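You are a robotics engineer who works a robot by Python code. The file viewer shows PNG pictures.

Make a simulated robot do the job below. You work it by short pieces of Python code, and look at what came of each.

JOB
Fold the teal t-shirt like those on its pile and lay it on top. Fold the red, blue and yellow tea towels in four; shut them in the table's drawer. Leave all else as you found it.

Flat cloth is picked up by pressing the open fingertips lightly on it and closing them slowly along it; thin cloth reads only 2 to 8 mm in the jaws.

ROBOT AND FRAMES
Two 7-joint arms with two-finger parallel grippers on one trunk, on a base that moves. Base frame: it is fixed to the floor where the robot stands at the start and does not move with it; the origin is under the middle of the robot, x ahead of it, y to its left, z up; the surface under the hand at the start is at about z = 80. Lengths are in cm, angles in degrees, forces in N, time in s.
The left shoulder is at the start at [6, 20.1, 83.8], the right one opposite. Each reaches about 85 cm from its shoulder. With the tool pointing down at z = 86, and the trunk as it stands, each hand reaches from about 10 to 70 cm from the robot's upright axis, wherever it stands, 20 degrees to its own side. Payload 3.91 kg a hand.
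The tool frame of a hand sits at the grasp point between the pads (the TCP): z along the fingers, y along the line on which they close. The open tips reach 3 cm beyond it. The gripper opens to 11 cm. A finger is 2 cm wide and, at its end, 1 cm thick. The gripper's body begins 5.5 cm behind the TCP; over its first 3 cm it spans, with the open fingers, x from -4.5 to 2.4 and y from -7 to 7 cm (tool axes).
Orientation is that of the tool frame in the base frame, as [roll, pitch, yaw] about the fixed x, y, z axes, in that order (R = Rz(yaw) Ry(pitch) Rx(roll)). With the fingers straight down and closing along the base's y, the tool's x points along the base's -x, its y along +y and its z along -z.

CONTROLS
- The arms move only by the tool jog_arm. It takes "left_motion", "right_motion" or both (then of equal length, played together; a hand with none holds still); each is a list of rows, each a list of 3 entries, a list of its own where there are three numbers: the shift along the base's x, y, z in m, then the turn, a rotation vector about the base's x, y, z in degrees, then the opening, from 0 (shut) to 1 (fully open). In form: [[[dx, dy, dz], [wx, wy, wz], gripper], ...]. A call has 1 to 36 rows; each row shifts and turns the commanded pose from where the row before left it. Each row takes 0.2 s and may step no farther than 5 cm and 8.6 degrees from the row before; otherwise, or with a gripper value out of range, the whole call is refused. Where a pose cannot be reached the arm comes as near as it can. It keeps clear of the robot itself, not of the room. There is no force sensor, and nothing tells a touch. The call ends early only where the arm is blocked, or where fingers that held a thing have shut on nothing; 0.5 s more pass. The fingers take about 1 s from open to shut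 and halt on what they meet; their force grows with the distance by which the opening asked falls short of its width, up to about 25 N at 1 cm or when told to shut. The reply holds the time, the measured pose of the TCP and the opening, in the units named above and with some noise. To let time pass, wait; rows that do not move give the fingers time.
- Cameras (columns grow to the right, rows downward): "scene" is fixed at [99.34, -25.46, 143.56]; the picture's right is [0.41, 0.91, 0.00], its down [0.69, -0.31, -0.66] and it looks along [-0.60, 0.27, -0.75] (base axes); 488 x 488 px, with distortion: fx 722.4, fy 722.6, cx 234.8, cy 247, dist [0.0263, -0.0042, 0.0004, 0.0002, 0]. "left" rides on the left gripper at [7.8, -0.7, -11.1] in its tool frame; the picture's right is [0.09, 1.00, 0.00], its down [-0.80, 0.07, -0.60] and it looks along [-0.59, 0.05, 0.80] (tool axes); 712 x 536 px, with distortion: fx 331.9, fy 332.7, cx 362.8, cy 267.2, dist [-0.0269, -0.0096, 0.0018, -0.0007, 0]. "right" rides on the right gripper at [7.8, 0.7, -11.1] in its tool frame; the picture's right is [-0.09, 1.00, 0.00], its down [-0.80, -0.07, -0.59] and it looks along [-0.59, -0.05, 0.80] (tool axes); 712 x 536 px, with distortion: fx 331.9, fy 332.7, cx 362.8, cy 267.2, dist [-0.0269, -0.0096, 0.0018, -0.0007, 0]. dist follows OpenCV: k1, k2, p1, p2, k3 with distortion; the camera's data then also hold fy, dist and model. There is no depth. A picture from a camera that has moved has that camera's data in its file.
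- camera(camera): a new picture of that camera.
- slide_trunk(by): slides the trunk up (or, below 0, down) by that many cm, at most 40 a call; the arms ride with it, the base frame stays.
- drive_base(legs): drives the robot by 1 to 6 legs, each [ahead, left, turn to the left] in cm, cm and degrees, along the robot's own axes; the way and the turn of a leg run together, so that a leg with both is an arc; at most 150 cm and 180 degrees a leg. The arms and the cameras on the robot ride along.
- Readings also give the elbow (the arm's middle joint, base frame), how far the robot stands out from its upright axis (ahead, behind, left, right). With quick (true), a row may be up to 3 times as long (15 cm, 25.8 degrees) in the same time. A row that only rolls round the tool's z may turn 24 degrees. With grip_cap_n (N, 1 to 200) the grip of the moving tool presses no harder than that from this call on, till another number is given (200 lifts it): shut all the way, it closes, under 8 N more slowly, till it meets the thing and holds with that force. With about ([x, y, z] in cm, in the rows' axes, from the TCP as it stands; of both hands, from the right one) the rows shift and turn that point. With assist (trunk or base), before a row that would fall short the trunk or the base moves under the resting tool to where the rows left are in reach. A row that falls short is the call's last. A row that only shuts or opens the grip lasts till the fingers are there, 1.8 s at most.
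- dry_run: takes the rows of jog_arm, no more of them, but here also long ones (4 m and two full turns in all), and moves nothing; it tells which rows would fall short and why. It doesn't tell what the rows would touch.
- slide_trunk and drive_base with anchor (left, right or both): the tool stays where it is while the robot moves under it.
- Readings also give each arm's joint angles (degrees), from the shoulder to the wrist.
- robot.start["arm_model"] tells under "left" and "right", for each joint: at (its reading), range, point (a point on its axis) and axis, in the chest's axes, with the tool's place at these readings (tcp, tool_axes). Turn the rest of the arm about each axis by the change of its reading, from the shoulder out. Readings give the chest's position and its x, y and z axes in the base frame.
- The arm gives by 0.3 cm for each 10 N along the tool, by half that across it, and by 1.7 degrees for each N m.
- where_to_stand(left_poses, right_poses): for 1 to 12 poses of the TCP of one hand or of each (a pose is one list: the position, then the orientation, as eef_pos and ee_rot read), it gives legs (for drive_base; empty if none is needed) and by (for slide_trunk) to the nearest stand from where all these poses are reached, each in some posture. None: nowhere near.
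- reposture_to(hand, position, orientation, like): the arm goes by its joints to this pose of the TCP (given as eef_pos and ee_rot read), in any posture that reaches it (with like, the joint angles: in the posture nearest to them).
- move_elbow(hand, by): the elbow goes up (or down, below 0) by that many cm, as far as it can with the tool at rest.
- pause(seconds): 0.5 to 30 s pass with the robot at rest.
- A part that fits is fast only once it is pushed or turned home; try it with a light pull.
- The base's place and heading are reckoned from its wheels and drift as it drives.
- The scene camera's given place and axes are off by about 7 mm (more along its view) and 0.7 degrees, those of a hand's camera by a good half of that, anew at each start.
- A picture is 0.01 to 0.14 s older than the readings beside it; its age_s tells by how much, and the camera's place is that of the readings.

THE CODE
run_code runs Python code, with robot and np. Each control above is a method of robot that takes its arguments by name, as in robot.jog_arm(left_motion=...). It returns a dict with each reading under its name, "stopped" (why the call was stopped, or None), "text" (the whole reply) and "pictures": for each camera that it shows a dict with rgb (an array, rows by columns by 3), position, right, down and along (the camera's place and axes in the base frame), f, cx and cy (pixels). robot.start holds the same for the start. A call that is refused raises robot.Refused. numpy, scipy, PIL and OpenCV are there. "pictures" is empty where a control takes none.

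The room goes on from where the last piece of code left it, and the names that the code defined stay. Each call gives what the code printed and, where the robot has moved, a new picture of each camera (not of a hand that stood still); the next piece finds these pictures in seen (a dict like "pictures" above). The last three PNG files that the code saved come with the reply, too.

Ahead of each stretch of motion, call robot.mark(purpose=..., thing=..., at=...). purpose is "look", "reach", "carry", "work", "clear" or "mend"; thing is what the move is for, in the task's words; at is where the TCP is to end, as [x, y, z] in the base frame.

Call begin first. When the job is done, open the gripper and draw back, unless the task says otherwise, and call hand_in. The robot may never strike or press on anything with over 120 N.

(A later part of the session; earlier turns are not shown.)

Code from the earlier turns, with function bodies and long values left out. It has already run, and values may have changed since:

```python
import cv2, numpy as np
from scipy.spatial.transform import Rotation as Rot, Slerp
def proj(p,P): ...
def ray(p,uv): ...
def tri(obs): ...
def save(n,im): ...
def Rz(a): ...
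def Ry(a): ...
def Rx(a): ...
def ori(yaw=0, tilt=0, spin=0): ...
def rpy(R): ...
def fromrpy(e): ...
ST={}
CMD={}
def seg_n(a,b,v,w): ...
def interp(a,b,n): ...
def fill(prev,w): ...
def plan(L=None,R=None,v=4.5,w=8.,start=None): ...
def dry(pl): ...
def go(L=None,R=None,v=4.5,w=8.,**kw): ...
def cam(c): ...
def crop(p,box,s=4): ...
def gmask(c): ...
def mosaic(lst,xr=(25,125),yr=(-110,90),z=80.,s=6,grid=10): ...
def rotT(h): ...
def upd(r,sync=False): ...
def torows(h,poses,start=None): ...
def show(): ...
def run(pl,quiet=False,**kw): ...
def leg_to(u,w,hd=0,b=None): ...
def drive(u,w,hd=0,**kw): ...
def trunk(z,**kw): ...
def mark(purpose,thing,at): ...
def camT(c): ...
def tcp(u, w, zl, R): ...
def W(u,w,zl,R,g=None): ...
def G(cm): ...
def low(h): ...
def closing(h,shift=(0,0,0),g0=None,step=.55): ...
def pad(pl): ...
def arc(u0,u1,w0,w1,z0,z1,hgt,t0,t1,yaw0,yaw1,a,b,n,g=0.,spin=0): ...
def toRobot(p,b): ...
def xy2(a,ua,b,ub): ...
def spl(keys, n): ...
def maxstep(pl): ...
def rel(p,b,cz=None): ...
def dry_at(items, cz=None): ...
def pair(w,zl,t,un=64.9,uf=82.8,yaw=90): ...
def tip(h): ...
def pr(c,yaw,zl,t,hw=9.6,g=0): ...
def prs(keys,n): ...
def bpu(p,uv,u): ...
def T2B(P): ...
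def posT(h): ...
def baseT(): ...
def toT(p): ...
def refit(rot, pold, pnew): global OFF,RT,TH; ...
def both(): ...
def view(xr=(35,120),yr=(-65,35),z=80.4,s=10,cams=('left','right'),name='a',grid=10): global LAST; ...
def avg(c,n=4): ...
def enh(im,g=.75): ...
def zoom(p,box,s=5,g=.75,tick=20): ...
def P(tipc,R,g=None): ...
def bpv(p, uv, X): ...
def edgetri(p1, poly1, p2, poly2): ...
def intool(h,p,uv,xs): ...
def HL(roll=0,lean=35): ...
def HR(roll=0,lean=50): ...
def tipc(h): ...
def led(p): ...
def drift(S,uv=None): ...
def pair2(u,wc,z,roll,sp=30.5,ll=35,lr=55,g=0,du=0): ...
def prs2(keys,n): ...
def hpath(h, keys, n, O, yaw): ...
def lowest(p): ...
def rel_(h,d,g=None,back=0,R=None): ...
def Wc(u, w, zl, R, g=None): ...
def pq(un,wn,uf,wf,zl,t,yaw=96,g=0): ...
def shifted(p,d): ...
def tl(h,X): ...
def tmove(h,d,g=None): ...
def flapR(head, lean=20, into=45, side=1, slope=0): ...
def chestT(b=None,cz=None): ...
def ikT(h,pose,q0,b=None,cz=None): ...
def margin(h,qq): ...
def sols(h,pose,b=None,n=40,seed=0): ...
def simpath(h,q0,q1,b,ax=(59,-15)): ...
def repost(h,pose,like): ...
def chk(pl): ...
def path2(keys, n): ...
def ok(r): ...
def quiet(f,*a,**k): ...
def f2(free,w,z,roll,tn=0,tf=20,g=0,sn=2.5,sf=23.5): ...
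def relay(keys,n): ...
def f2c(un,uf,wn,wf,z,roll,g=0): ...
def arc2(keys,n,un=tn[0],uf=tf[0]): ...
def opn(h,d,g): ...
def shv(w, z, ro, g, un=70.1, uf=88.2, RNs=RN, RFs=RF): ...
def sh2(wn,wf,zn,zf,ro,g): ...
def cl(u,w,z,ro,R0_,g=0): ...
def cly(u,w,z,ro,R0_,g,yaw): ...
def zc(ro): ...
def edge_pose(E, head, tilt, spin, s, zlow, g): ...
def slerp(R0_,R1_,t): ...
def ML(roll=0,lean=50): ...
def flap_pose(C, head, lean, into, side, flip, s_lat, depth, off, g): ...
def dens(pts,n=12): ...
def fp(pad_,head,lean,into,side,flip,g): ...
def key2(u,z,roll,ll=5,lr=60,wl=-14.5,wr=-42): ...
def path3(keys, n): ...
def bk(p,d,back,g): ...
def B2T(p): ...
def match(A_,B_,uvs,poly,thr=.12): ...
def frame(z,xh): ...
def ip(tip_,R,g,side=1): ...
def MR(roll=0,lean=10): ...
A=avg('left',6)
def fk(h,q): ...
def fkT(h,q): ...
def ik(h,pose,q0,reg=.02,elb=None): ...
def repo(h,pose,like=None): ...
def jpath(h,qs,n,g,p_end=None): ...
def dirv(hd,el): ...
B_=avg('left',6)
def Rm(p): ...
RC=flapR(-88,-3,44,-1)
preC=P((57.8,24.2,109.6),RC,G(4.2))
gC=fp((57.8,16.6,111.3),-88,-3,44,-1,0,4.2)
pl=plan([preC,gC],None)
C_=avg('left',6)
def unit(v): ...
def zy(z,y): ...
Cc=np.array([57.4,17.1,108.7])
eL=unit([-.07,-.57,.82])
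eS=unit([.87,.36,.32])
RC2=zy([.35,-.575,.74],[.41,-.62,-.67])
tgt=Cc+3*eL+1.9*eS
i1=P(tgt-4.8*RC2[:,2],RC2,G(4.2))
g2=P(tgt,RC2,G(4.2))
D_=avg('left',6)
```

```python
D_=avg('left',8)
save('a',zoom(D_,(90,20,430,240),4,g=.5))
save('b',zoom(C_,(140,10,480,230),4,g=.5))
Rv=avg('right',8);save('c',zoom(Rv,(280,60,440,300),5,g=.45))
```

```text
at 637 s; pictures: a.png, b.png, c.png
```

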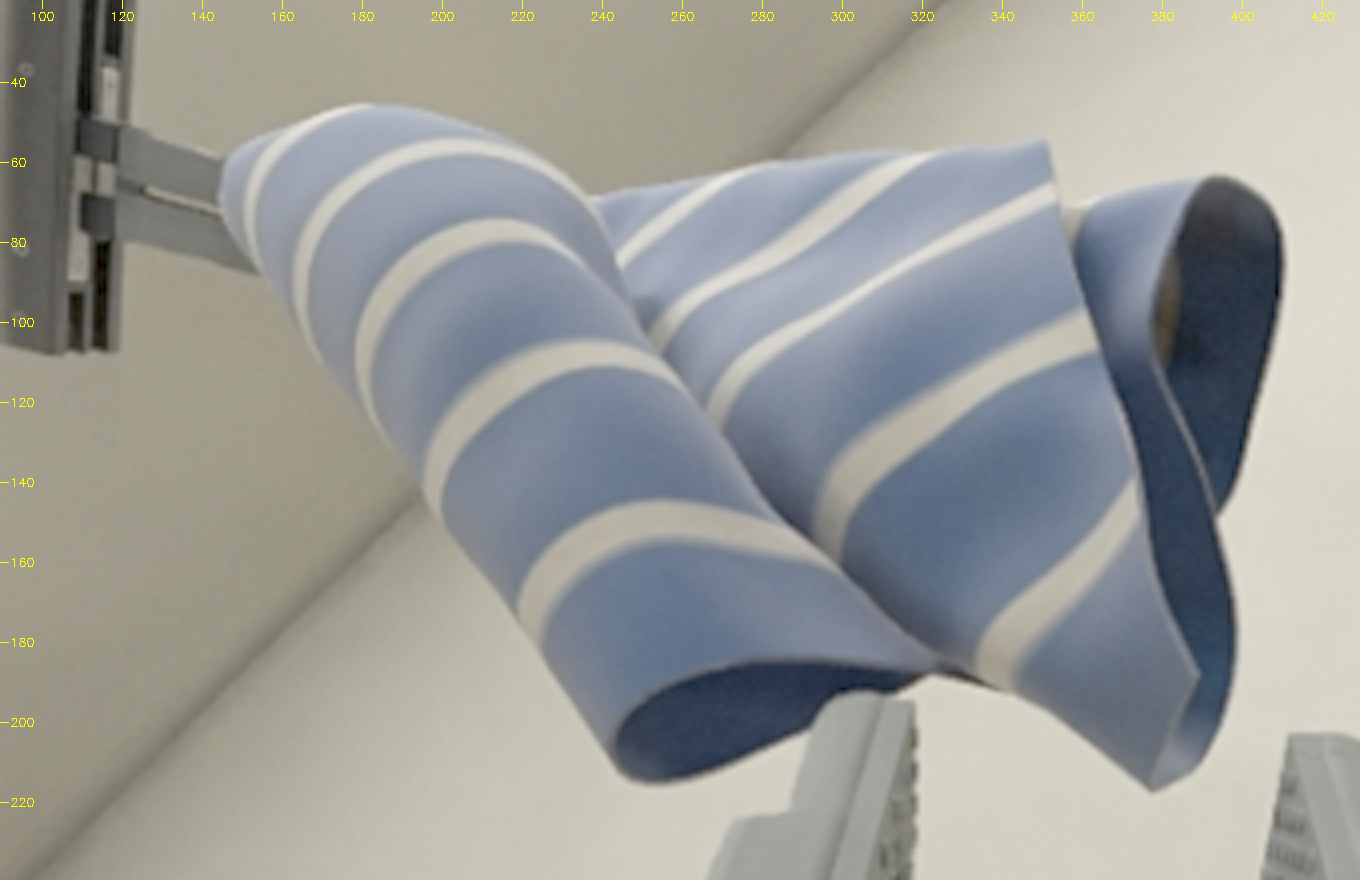

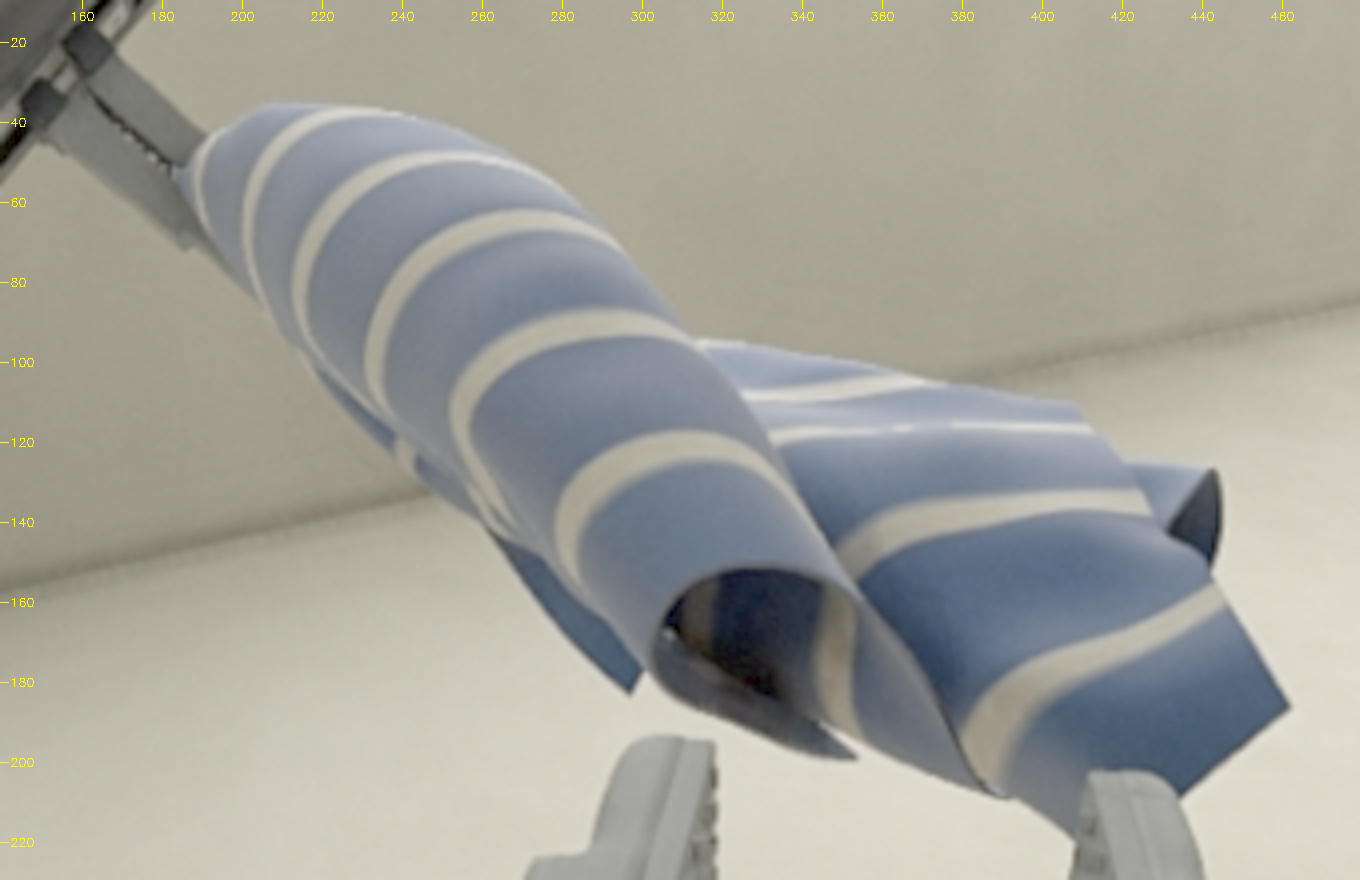

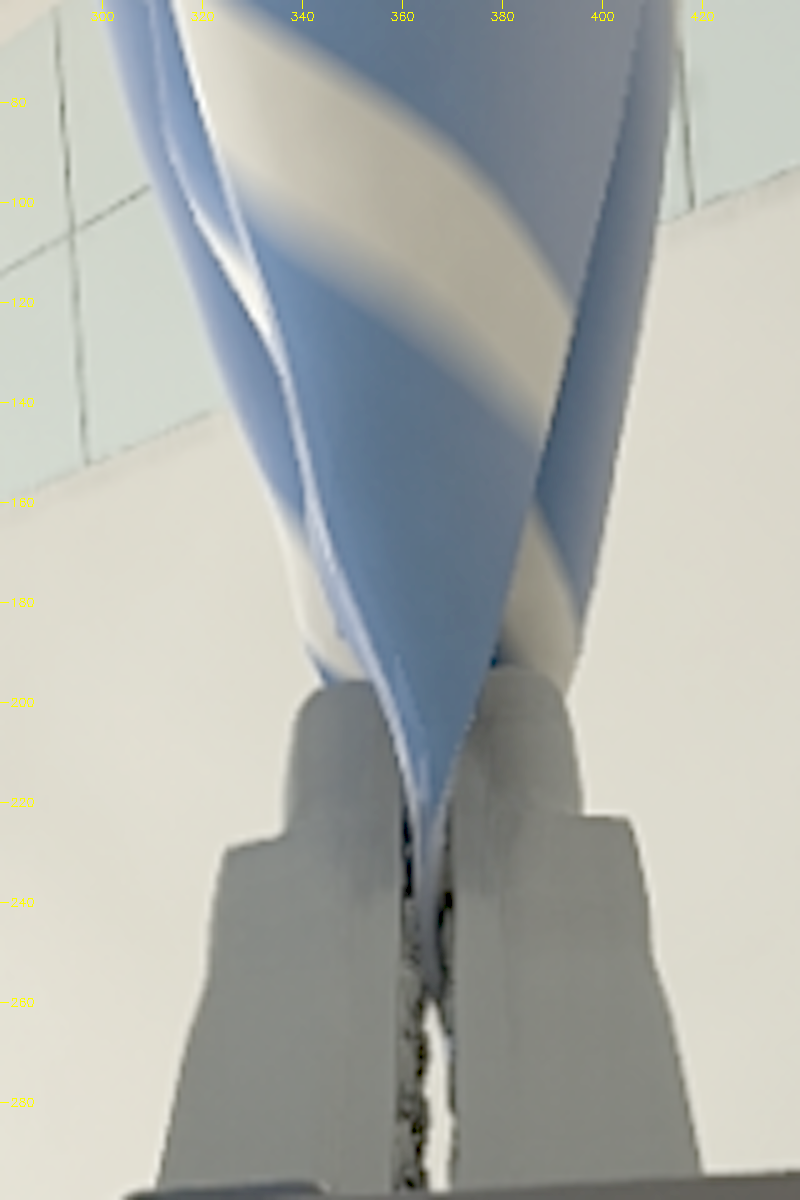

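```python
print('C',tri([(A,(353,28.5)),(D_,(389,188))]),tri([(C_,(462,186)),(D_,(389,188))]),tri([(B_,(462,4)),(D_,(389,188))]))
print('fold',tri([(B_,(467,98)),(D_,(378,217))]),tri([(A,(377,52)),(D_,(378,217))]))
print('s1',tri([(C_,(445,158)),(D_,(373,145))]),tri([(A,(335,62)),(D_,(373,145))]))
print('s2',tri([(C_,(426,135)),(D_,(362,102))]),tri([(A,(318,103)),(D_,(362,102))]))
print('turn',tri([(C_,(408,110)),(D_,(351,55))]),tri([(A,(298,150)),(D_,(351,55))]))
print('loop',tri([(C_,(443,127)),(D_,(395,63))]),tri([(A,(300,112)),(D_,(395,63))]))
tips=CMD['left'][0]+3*CMD['left'][1][:,2];Rl=CMD['left'][1]
for uv,zs in[((389,188),(108.7,)),((378,217),(110,111,112)),((390,208),(110,111,112)),((398,185),(111,112,113)),((393,147),(112,113,114)),((380,112),(113,114,115))]:
    d_=ray(D_,[uv])[0];X_=[D_['position']+(z_-D_['position'][2])/d_[2]*d_ for z_ in zs];print(uv,[(np.round(x,1).tolist(),np.round((x-tips)@Rl,1).tolist()) for x in X_])
```

```text
C (array([ 57.83,  16.48, 108.8 ]), array([0.34, 0.34])) (array([ 57.8 ,  16.14, 109.2 ]), array([0.06, 0.06])) (array([ 57.63,  16.25, 108.87]), array([0.08, 0.08]))
fold (array([ 62.36,  15.91, 111.59]), array([0.38, 0.38])) (array([ 60.56,  16.97, 110.29]), array([0.3, 0.3]))
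s1 (array([ 57.37,  14.33, 111.93]), array([0.04, 0.04])) (array([ 57.33,  14.7 , 111.47]), array([0.29, 0.29]))
s2 (array([ 57.5 ,  11.38, 115.84]), array([0.05, 0.05])) (array([ 57.44,  11.8 , 115.29]), array([0.25, 0.25]))
turn (array([ 57.52,   7.07, 121.39]), array([0.07, 0.07])) (array([ 57.56,   7.42, 120.94]), array([0.21, 0.21]))
loop (array([ 58.11,   6.35, 117.54]), array([0.12, 0.12])) (array([ 57.9 ,   7.15, 116.63]), array([0.26, 0.26]))
(389, 188) [([57.3, 16.4, 108.7], [1.2, 1.2, 1.8])]
(378, 217) [([59.8, 17.0, 110.0], [-1.3, 1.0, 3.3]), ([61.1, 16.5, 111.0], [-2.1, 1.2, 4.8]), ([62.3, 16.0, 112.0], [-2.8, 1.3, 6.2])]
(390, 208) [([60.1, 16.0, 110.0], [-1.0, 1.7, 4.0]), ([61.3, 15.4, 111.0], [-1.7, 1.9, 5.5]), ([62.6, 14.8, 112.0], [-2.5, 2.1, 7.0])]
(398, 185) [([60.4, 14.2, 111.0], [-0.3, 2.3, 5.8]), ([61.5, 13.5, 112.0], [-0.9, 2.5, 7.4]), ([62.7, 12.8, 113.0], [-1.5, 2.7, 8.9])]
(393, 147) [([58.7, 13.0, 112.0], [1.8, 1.7, 6.7]), ([59.7, 12.2, 113.0], [1.3, 1.9, 8.2]), ([60.7, 11.5, 114.0], [0.9, 2.1, 9.7])]
(380, 112) [([56.9, 12.3, 113.0], [3.6, 0.7, 7.2]), ([57.7, 11.6, 114.0], [3.3, 0.8, 8.6]), ([58.5, 10.8, 115.0], [3.0, 0.9, 10.1])]
at 637 s; pictures: none, as the robot has not moved
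```

```python
Cc=np.array([57.7,16.3,108.9])
RC3=RC2@Ry(-15);print(np.round(RC3,2))
tgt=Cc+3.0*RC3[:,2]-.5*RC3[:,1]-.1*RC3[:,0];print(tgt)
g3=P(tgt,RC3,G(4.2));i2=P(tgt-3*RC3[:,2],slerp(RC2,RC3,.8),G(4.2))
pl=plan([i2,g3],None,v=1.8);r=dry(pl)
if ok(r):
    run(pl)
    E_=avg('left',4);save('a',zoom(E_,(240,60,520,320),3,g=.6))
```

```text
[[-0.72  0.41  0.56]
 [-0.67 -0.62 -0.42]
 [ 0.17 -0.67  0.72]]
[ 59.2367968   15.42695766 111.3771057 ]
dry 4 rows step 1 : every row is in reach
left [ 57.68  16.69 109.22] z [ 0.55 -0.42  0.72] y [ 0.41 -0.62 -0.67] open 4.09 q [30.9, 114.7, 61.0, 104.3, 87.2, 56.4, -124.9]
right [ 58.52  15.42 151.7 ] z [ 0.63 -0.53 -0.57] y [ 0.65  0.76 -0.  ] open 0.24 q [-56.5, 30.6, -9.9, 37.6, 107.7, -111.3, -120.5]
t 637.9 baseT [12.12 20.18  9.7 ] chest z 112.6 stopped None
left err [0.11 0.01 0.  ] 0.2
at 638 s; pictures: scene, left, a.png
```

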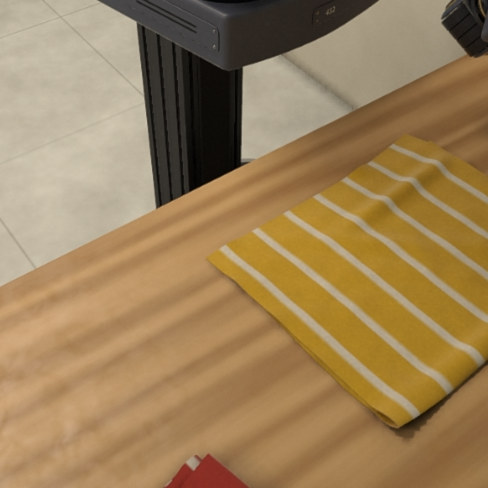

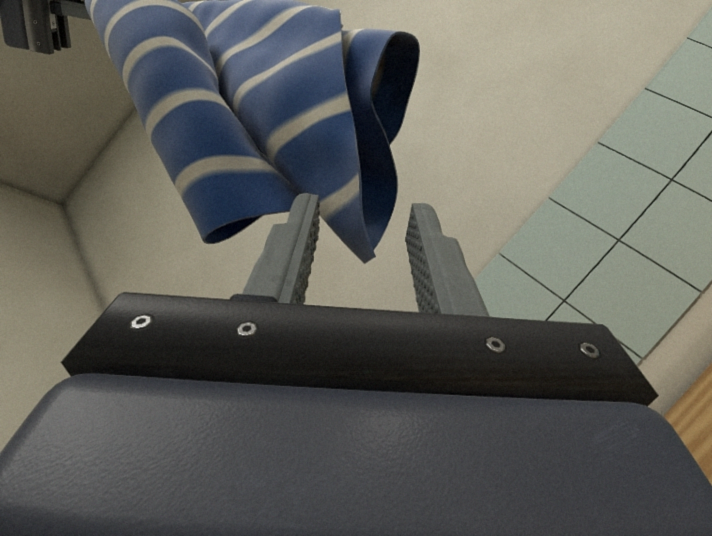

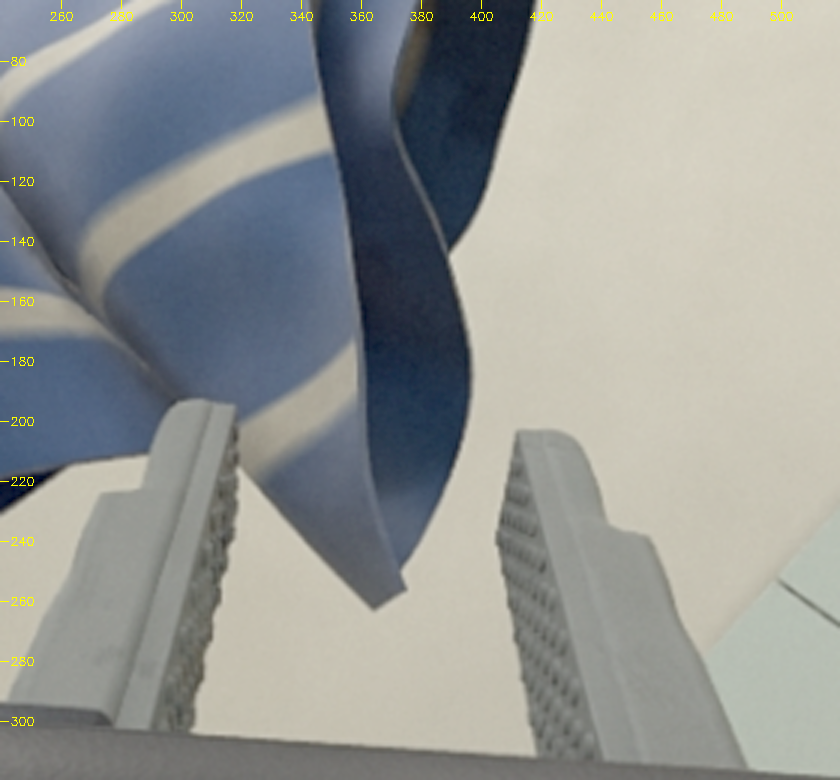

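```python
tips=posT('left')+3*rotT('left')[:,2];Rl=rotT('left')
def tc(X): return np.round((np.array(X)-tips)@Rl,1)
for nm,o in[('C',[(D_,(389,188)),(E_,(375,256))]),('C2',[(C_,(462,186)),(E_,(375,256))]),('fold',[(D_,(378,217)),(E_,(364,262))]),('fold2',[(B_,(467,98)),(E_,(364,262))]),('s1',[(D_,(373,145)),(E_,(359,182))]),('x',[(D_,(393,147)),(E_,(389,143))])]:
    X_,res=tri(o);print(nm,X_,res,tc(X_))
E=dens([(378,217),(386,213),(392,205),(396,195),(398,180),(397,165),(393,147),(380,112)])
for uv in[(375,245),(385,228),(393,205),(396,180)]:
    rs=[(tri([(E_,uv),(D_,tuple(p))]),p) for p in E];res=np.array([x[0][1][0] for x in rs]);i=res.argmin();print(uv,tc(rs[i][0][0]),np.round(rs[i][1]),res[i])
```

```text
C [ 57.71  16.21 109.06] [0.01 0.01] [ 0.3  0.4 -2.9]
C2 [ 57.74  16.22 109.15] [0.06 0.06] [ 0.3  0.4 -2.8]
fold [ 60.6   16.71 110.66] [0.04 0.04] [-1.9  0.2 -0.4]
fold2 [ 62.02  16.62 111.05] [0.34 0.34] [-2.8  0.6  0.8]
s1 [ 57.46  14.28 111.95] [0.01 0.01] [ 2.2 -0.4 -0.1]
x [ 62.22  10.29 115.69] [0.07 0.07] [2.1 1.4 6.9]
(375, 245) [-2.1  0.8  1.7] [384. 214.] 0.0
(385, 228) [-1.9  1.4  3.2] [391. 206.] 0.0
(393, 205) [-1.2  2.   5.1] [396. 194.] 0.0
(396, 180) [-2.8  3.1 13.5] [395. 197.] 0.0
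at 638 s; pictures: none, as the robot has not moved
```

```python
run({'left':closing('left',shift=CMD['left'][1][:,1]*.2,step=.9)})
print(ST['left_opening'])
Rc=CMD['left'][1]
def cand(h1,h2,h3,xs):
    L1=P((62,25,118),frame(dirv(h1,18),xs[0]),0);L2=P((62,29,134),frame(dirv(h2,-12),xs[1]),0);L3=P((60,24,149),frame(dirv(h3,-30),xs[2]),0)
    return [L1,L2,L3]
Rw=[P((61,8,147),ori(-15,58),0),P((62,2,138),ori(15,62),0),P((62,-2,128),ori(35,70),0)]
for hs in[(-35,-40,-55),(-50,-55,-60),(-65,-70,-65),(-20,-30,-50)]:
    Lw=cand(*hs,[(-.7,-.7,0)]*3);print(hs);dry(plan(Lw,Rw,v=3.6))
```

```text
left [ 57.69  16.55 109.08] z [ 0.56 -0.42  0.72] y [ 0.4  -0.62 -0.67] open 0.21 q [27.2, 109.6, 56.8, 104.1, 92.1, 63.4, -125.0]
right [ 58.53  15.43 151.69] z [ 0.63 -0.53 -0.57] y [0.65 0.76 0.  ] open 0.24 q [-56.5, 30.5, -9.9, 37.8, 107.8, -111.2, -120.3]
t 641.0 baseT [12.12 20.18  9.7 ] chest z 112.66 stopped None
left err [ 0.05  0.   -0.  ] 0.3
0.21
(-35, -40, -55)
dry 15 rows step 1 : every row is in reach
(-50, -55, -60)
dry 15 rows step 1 : every row is in reach
(-65, -70, -65)
dry 16 rows step 1 : every row is in reach
(-20, -30, -50)
dry 16 rows step 1 : left hand would fall short: row 6, 7, 8, 9, 10, 11, 12, 13, 14, 15, 16 (row 6: joint 5 at its end (1 is at the shoulder); short by 1.4 cm and 3.0 degrees; no clear posture reaches the last pose from here; it does with the base 0.0 cm ahead and -10.0 to the left; it does with the tool turned by [-9.0, -12.0, 1.0] degrees about the base axes; with assist the robot looks for a place from which the rows are in reach)
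at 641 s; pictures: scene, left
```

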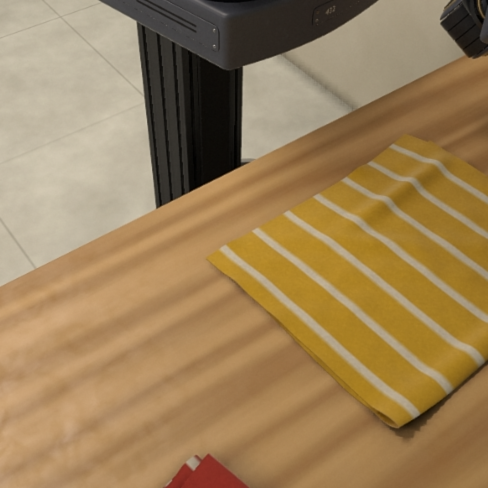

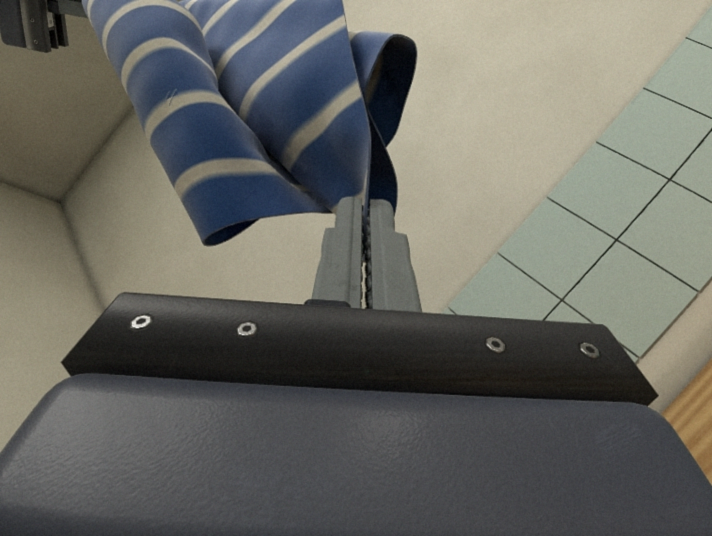

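```python
Lw=cand(-50,-55,-60,[(-.7,-.7,0)]*3)
pl=plan(Lw,Rw,v=3.6);chk(pl)
mark('work','blue tea towel',Lw[-1][0])
run(pl);print(B2T(ST['left_elbow']),B2T(ST['right_elbow']))
```

```text
span [36.6 35.  34.  33.6 31.1 29.  27.4 26.6 26.6 27.3 26.8 27.2 28.6 30.7
 33.5]
left [ 58.79  26.3  150.48] z [ 0.43 -0.75 -0.5 ] y [-0.36  0.36 -0.86] open 0.21 q [1.3, 39.5, 93.0, 46.1, 132.7, -82.5, -96.3]
right [ 59.73  -3.64 129.06] z [ 0.77  0.54 -0.34] y [-0.57  0.82  0.  ] open 0.24 q [-88.3, -62.2, -43.4, 111.8, 110.1, -58.2, -172.0]
t 645.3 baseT [12.12 20.18  9.7 ] chest z 112.52 stopped None
left err [ 0.09  0.05 -0.02] 0.2
right err [ 0.04 -0.02  0.03] 0.1
[ 34.04363039  54.19069707 136.9       ] [ 25.77664223 -31.56492611 117.1       ]
at 646 s; pictures: scene, right, left
```

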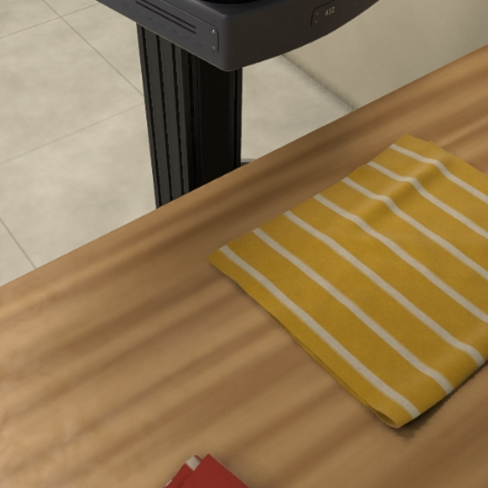

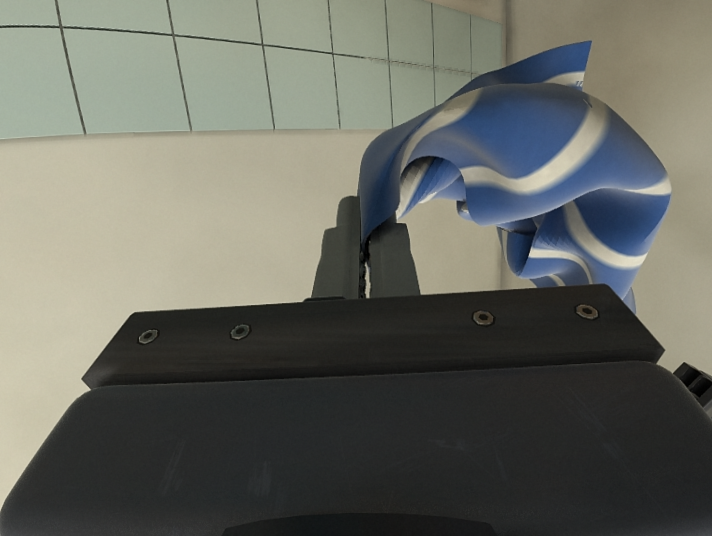

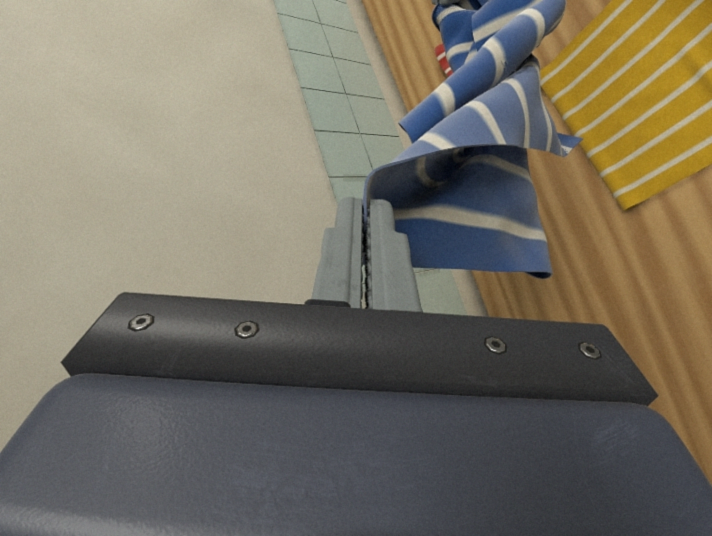

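```python
Rv=avg('right',8);Lv=avg('left',8)
save('a',zoom(Rv,(340,20,700,340),3,g=.55));save('b',zoom(Lv,(350,0,610,290),4,g=.6))
```

```text
at 647 s; pictures: a.png, b.png
```

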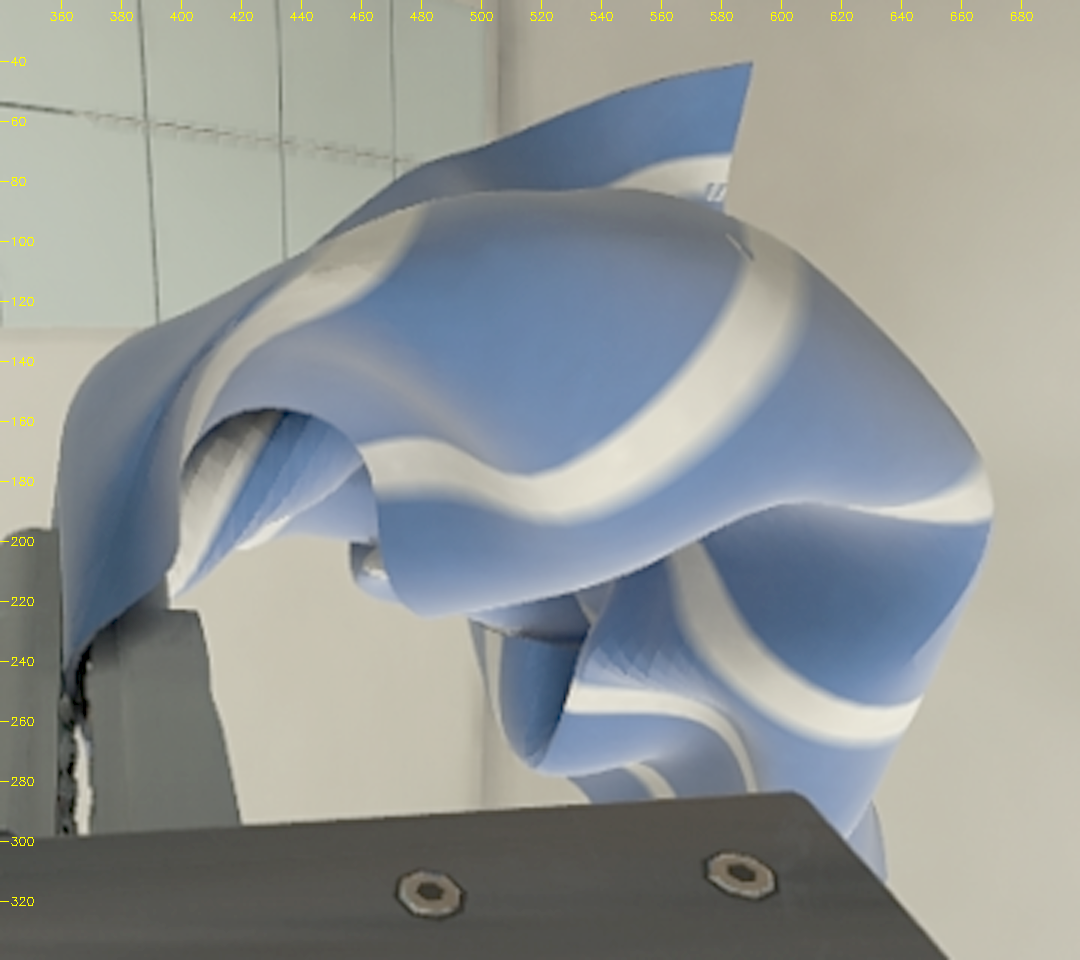

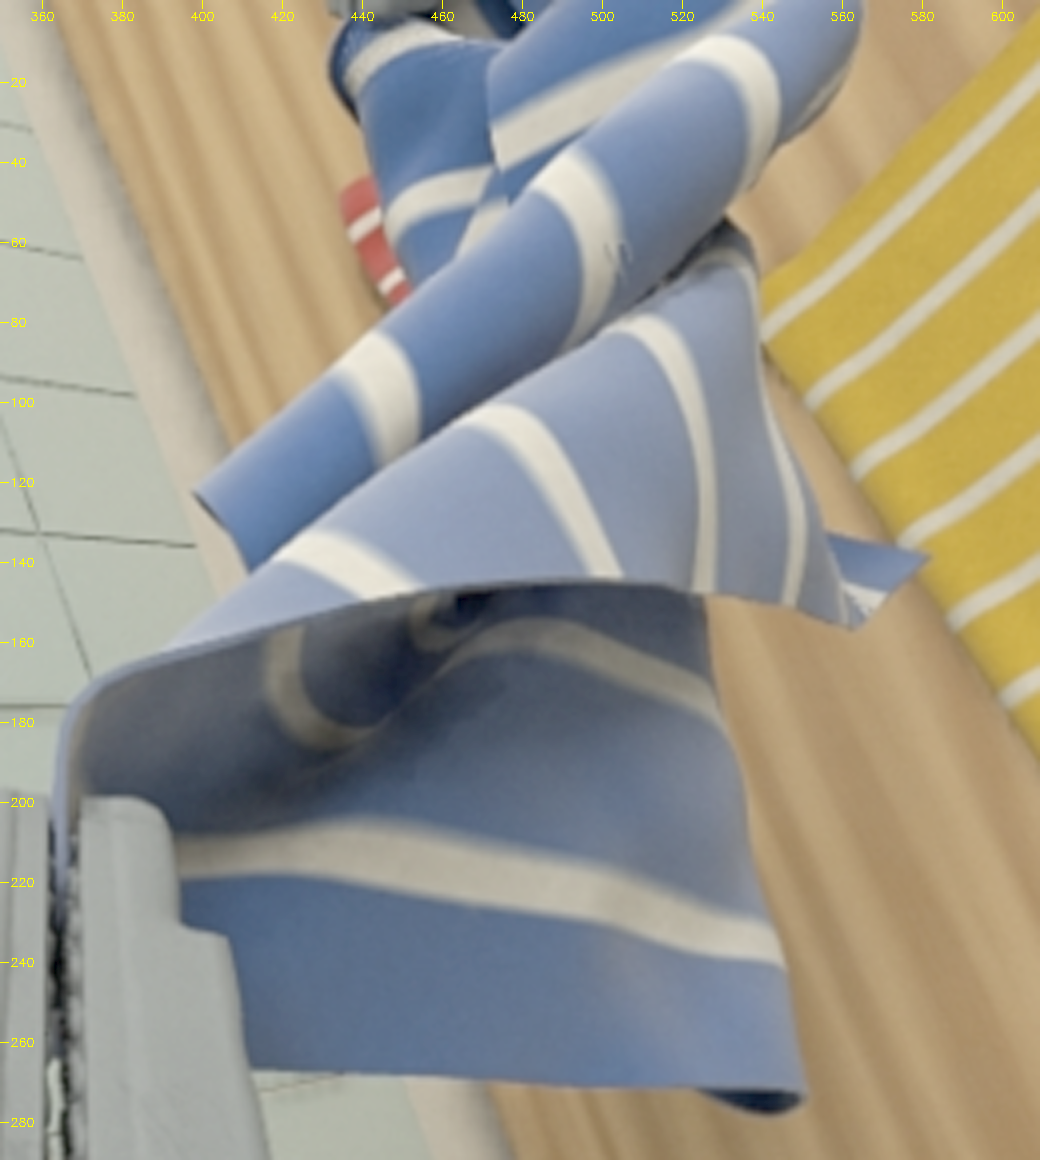

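```python
print(tri([(Rv,(590,41)),(Lv,(582,138))]))
c=CMD['right']
for hd_,tl_,tp_ in[(55,80,(48,0,120)),(50,80,(46,2,121)),(45,80,(44,5,121))]:
    ws=[(c[0],c[1],G(3.5)),bk(c,(0,0,0),5,G(4.2)),P(tp_,ori(hd_,tl_,0),G(4.2))]
    pl=plan(None,ws,v=[4,3,4]);print(hd_);dry(pl)
print(ST["right joints allow a turn about the tool's z of"])
```

```text
(array([ 60.48,  15.98, 118.45]), array([0.06, 0.06]))
55
dry 7 rows step 1 : right hand would fall short: row 5, 6, 7 (row 5: joint 2, 7 at its end (1 is at the shoulder); short by 1.2 cm and 2.0 degrees; another posture of the arm reaches the last pose; with assist the robot looks for a place from which the rows are in reach)
50
dry 8 rows step 1 : right hand would fall short: row 7, 8 (row 7: joint 2, 7 at its end (1 is at the shoulder); short by 2.8 cm and 3.0 degrees; another posture of the arm reaches the last pose; with assist the robot looks for a place from which the rows are in reach)
45
dry 8 rows step 1 : every row is in reach
[360.0, 0.0]
at 647 s; pictures: scene
```

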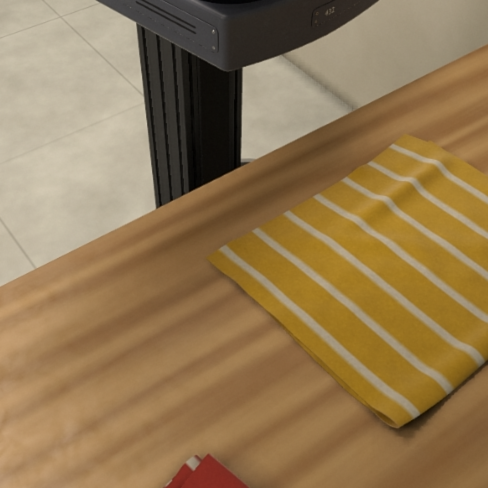

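```python
Rvw=frame(dirv(72,0),(-1,0,0))
ws=[(c[0],c[1],G(3.5)),bk(c,(0,-1,0),4,G(4.2)),P((54,0,119),Rvw,G(4.2))]
pl=plan(None,ws,v=[4,3,4]);r=dry(pl)
if ok(r):
    mark('clear','blue tea towel',ws[-1][0]);run(pl);robot.pause(seconds=1.5)
    Rv=avg('right',6);save('a',np.rot90(enh(Rv['rgb'][:320],.65),1).copy());print(B2T(ST['right_elbow']))
```

```text
dry 15 rows step 1 : every row is in reach
left [ 58.81  26.29 150.51] z [ 0.43 -0.75 -0.5 ] y [-0.36  0.36 -0.86] open 0.21 q [1.1, 39.6, 92.9, 45.9, 132.7, -82.6, -96.3]
right [ 53.13  -2.92 119.02] z [0.31 0.95 0.  ] y [-0. -0.  1.] open 4.23 q [-79.2, -83.4, -62.3, 113.8, 158.4, -57.6, -147.8]
t 650.6 baseT [12.12 20.18  9.7 ] chest z 112.52 stopped None
right err [ 0.06 -0.07  0.02] 0.2
[ 20.3367015 -31.3260855 104.9      ]
at 657 s; pictures: scene, right, a.png
```

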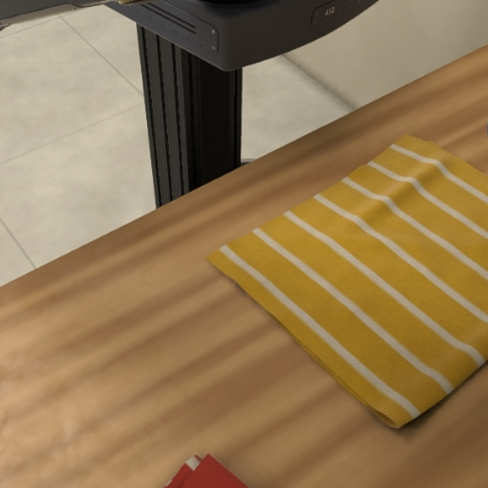

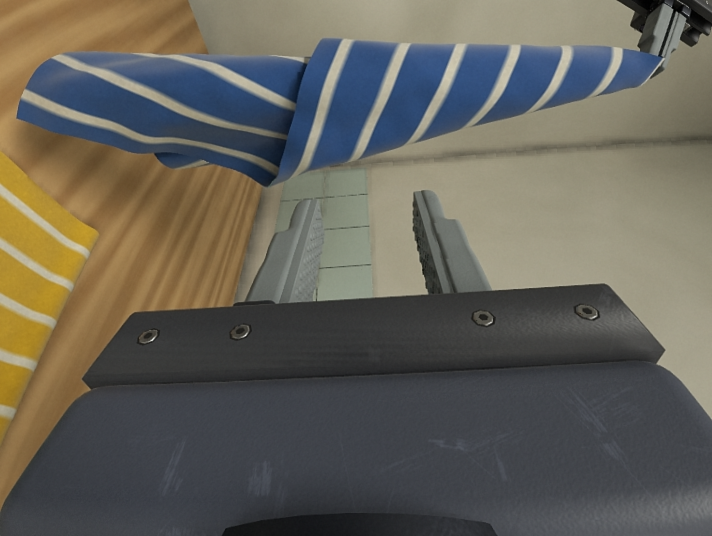

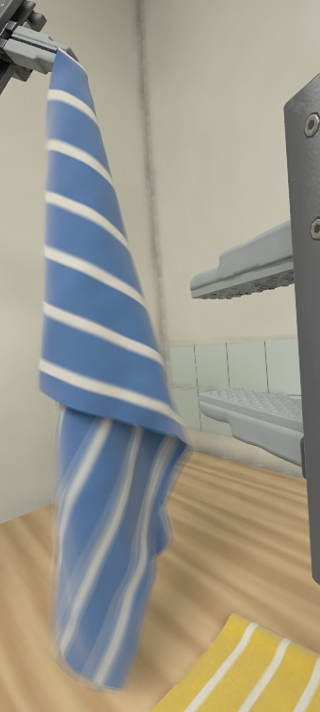

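```python
robot.pause(seconds=3)
A=avg('right',4);Lv=avg('left',4)
save('a',zoom(A,(200,10,480,220),4,g=.6));save('b',zoom(Lv,(330,40,680,320),3,g=.6))
tipL=CMD['left'][0]+3*CMD['left'][1][:,2];print(tipL,A['position'])
```

```text
[ 60.  24. 149.] [ 42.19310916 -11.02148888 119.75      ]
at 662 s; pictures: scene, a.png, b.png
```

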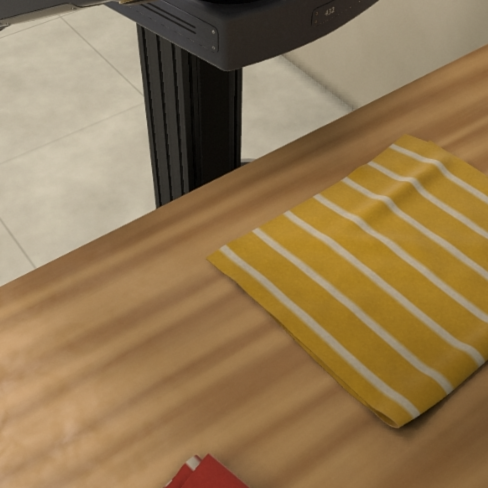

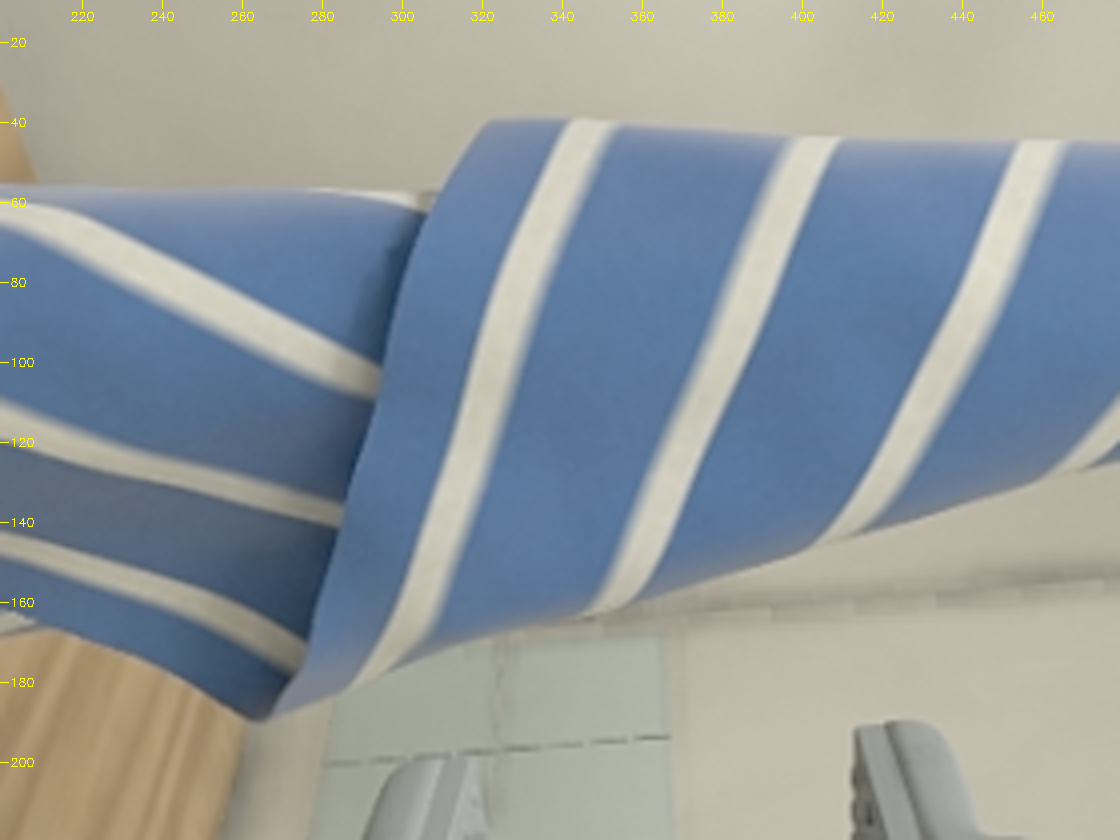

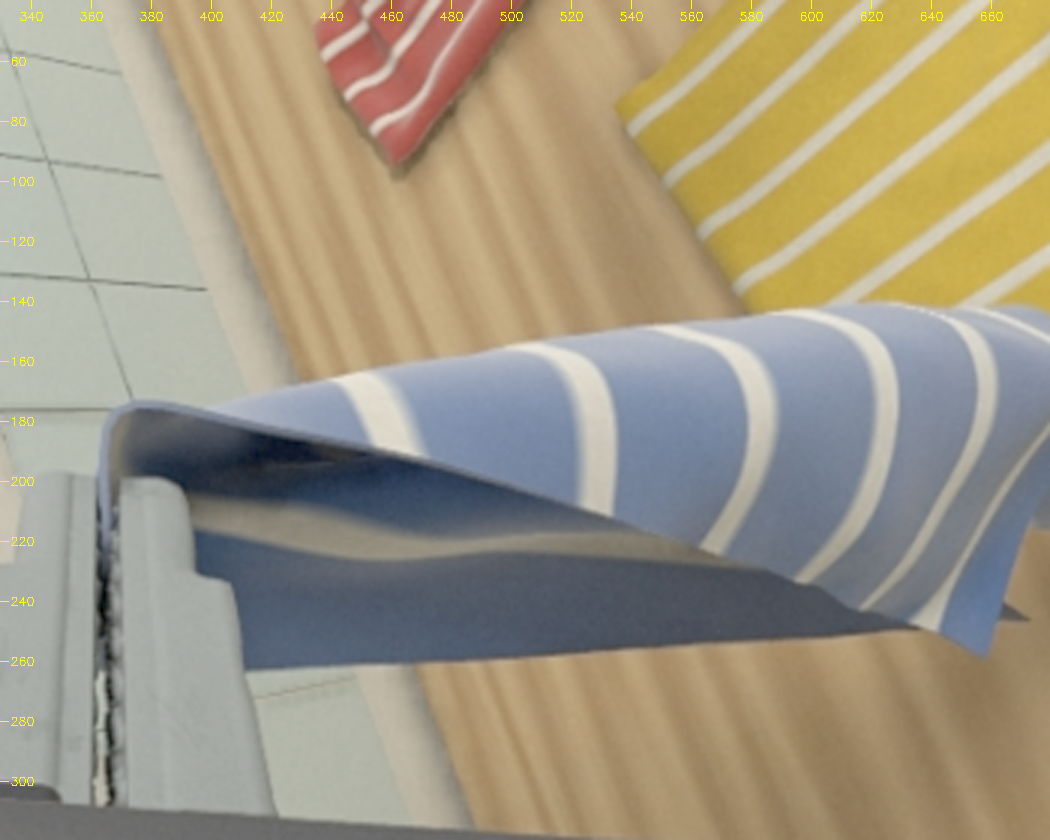

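```python
save('a',zoom(Lv,(560,110,712,290),6,g=.6))
def onsph(p,uv,c,r):
    d=ray(p,[uv])[0];o=p['position']-c;b=o@d;t=-b+np.sqrt(b*b-o@o+r*r);return p['position']+t*d
for uv,r_ in[((659,258),31.5),((664,238),31.6),((672,215),31.9),((680,195),32.5),((690,175),33.5),((639,249),28.7),((617,243),23.8),((596,234),19)]:
    X_=onsph(Lv,uv,tipL,r_);print(uv,np.round(X_,1),np.round(proj(A,X_)))
match(A,Lv,[(321,40),(308,60),(298,85),(290,115),(280,150),(272,180)],[(659,258),(664,238),(672,215),(680,195),(690,175),(700,160),(705,150)])
```

```text
(659, 258) [ 60.1  30.1 118.1] [351.  72.]
(664, 238) [ 59.1  28.6 117.7] [347.  69.]
(672, 215) [ 57.7  26.9 117.3] [341.  63.]
(680, 195) [ 56.5  25.5 116.7] [333.  58.]
(690, 175) [ 55.3  24.1 115.8] [322.  51.]
(639, 249) [ 60.4  28.8 120.7] [373.  77.]
(617, 243) [ 59.9  27.8 125.5] [416.  73.]
(596, 234) [ 59.1  26.9 130.3] [462.  65.]
(321, 40) [54.13, 23.45, 115.99] [699.0, 161.0] 0.01
(308, 60) [56.05, 24.36, 114.29] [687.0, 182.0] 0.0
(298, 85) [59.68, 27.28, 112.17] [669.0, 225.0] 0.0
(290, 115) [63.57, 29.83, 109.6] [659.0, 258.0] 0.82
(280, 150) [65.92, 28.96, 106.99] [659.0, 258.0] 2.53
(272, 180) [67.91, 27.95, 104.81] [659.0, 258.0] 4.13
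at 662 s; pictures: a.png
```

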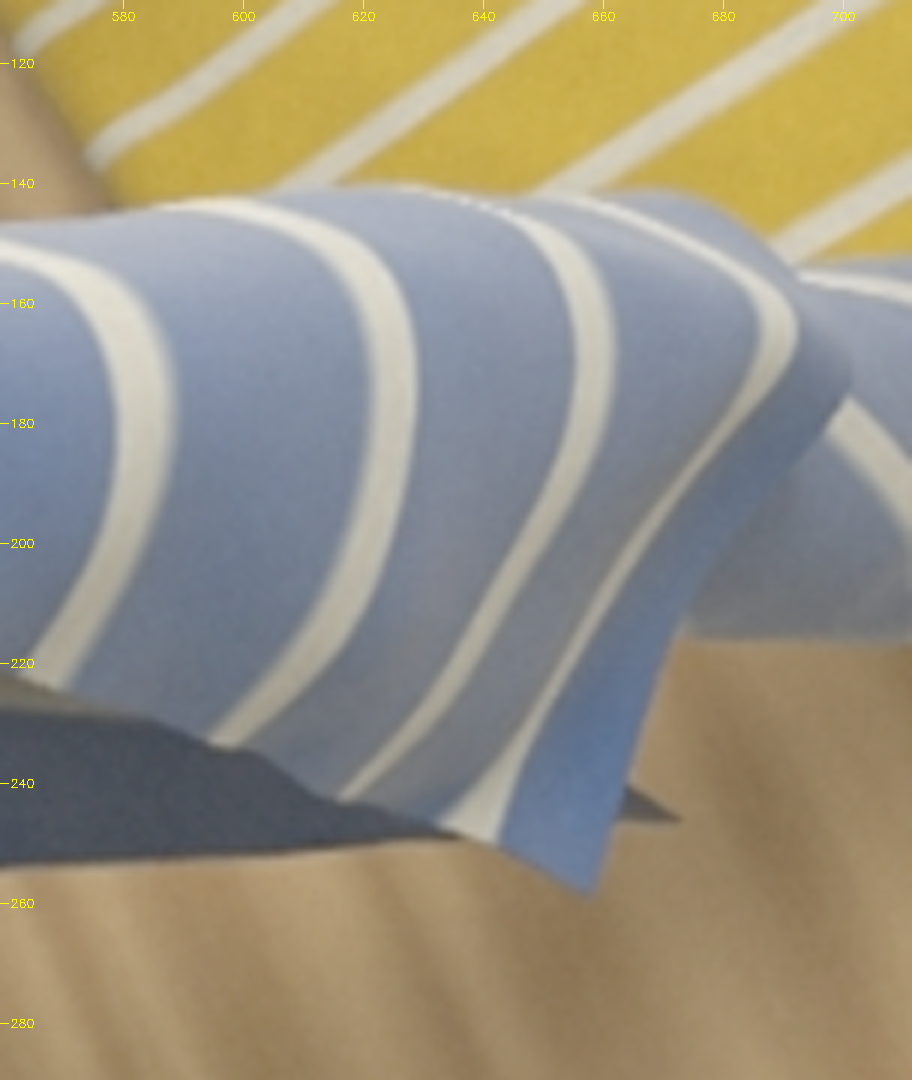

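```python
RLh=CMD['left'][1];Acor=np.array([60.1,30.1,118.1])
def trial(rot,tp,tilt_up,lean=30,into=35):
    Rn=Rz(rot)@RLh;ax=np.cross(Rn[:,2],[0,0,1.]);Rn=Rot.from_rotvec(unit(ax)*np.radians(tilt_up)).as_matrix()@Rn
    L=P(tp,Rn,0);An=np.array(tp)+Rz(rot)@(Acor-tipL);hd=-38+rot
    Rg=flapR(hd,lean,into,-1)@Rz(180);pre=P(An-8*Rg[:,2]-[0,0,0.],Rg,G(4.2));g=fp(An+[0,0,2],hd,lean,into,-1,1,4.2)
    pl=plan([L,L],[pre,g]);print(rot,tp,np.round(An,1),np.round(Rg[:,2],2),np.round(Rg[:,0],2));dry(pl)
    print('  ',ik('left',L,ST['left_joint angles']),ik('right',g,ST['right_joint angles'],elb=105))
    return L,pre,g
for a_ in[(70,(64,20,149),5),(85,(65,22,149),8),(100,(64,26,149),8),(55,(64,16,149),8)]: trial(*a_)
```

```text
70 (64, 20, 149) [ 58.3  22.2 118.1] [ 0.7  -0.04  0.71] [-0.46  0.73  0.5 ]
dry 14 rows step 1 : right hand would fall short: row 2, 3, 4, 5, 6, 7, 8, 9, 10, 11 (row 2: joint 2, 5 at its end (1 is at the shoulder); short by 1.8 cm and 6.0 degrees; another posture of the arm reaches the last pose; with assist the robot looks for a place from which the rows are in reach)
   (array([-38.,  42.,  59.,  46.,  77., -94., -30.]), 0.0, array([ 33.,  40., 141.]), array([ 43.,  16., 159.])) (array([-129.,  -84., -119.,  137.,  116.,   90., -141.]), 9.27, array([ 46., -20., 107.]), array([ 42.,  10., 105.]))
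85 (65, 22, 149) [ 58.9  22.6 118.1] [0.69 0.14 0.71] [-0.63  0.59  0.5 ]
dry 14 rows step 1 : right hand would fall short: row 2, 3, 4, 5, 6, 7, 8, 9, 10, 11 (row 2: joint 2, 5 at its end (1 is at the shoulder); short by 1.7 cm and 5.0 degrees; another posture of the arm reaches the last pose; with assist the robot looks for a place from which the rows are in reach)
   (array([ -46.,   47.,   50.,   37.,   68., -100.,  -26.]), 0.0, array([ 33.,  35., 140.]), array([ 45.,  13., 158.])) (array([-129.,  -84., -118.,  136.,  117.,   82., -129.]), 5.82, array([ 46., -20., 107.]), array([ 43.,  11., 105.]))
100 (64, 26, 149) [ 58.   25.  118.1] [0.63 0.31 0.71] [-0.76  0.41  0.5 ]
dry 16 rows step 1 : right hand would fall short: row 2, 3, 4, 5, 6, 7, 8, 9, 10, 11, 12, 13 (row 2: joint 2, 5 at its end (1 is at the shoulder); short by 1.0 cm and 3.0 degrees; another posture of the arm reaches the last pose; with assist the robot looks for a place from which the rows are in reach)
   (array([ -50.,   50.,   42.,   28.,   64., -107.,  -25.]), 0.0, array([ 33.,  33., 140.]), array([ 47.,  12., 158.])) (array([-129.,  -84., -117.,  134.,  115.,   73., -117.]), 4.32, array([ 46., -20., 107.]), array([ 44.,  11., 105.]))
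55 (64, 16, 149) [ 59.1  19.6 118.1] [ 0.67 -0.22  0.71] [-0.25  0.83  0.5 ]
dry 15 rows step 1 : right hand would fall short: row 2, 3, 4, 5, 6, 7, 8, 9, 10, 11, 12 (row 2: joint 2, 5 at its end (1 is at the shoulder); short by 1.1 cm and 4.0 degrees; another posture of the arm reaches the last pose; with assist the robot looks for a place from which the rows are in reach)
   (array([-32.,  40.,  65.,  54.,  82., -82., -33.]), 0.0, array([ 33.,  42., 141.]), array([ 42.,  18., 158.])) (array([-129.,  -84., -119.,  136.,  115.,   98., -150.]), 10.85, array([ 46., -20., 107.]), array([ 43.,  11., 105.]))
at 662 s; pictures: scene
```

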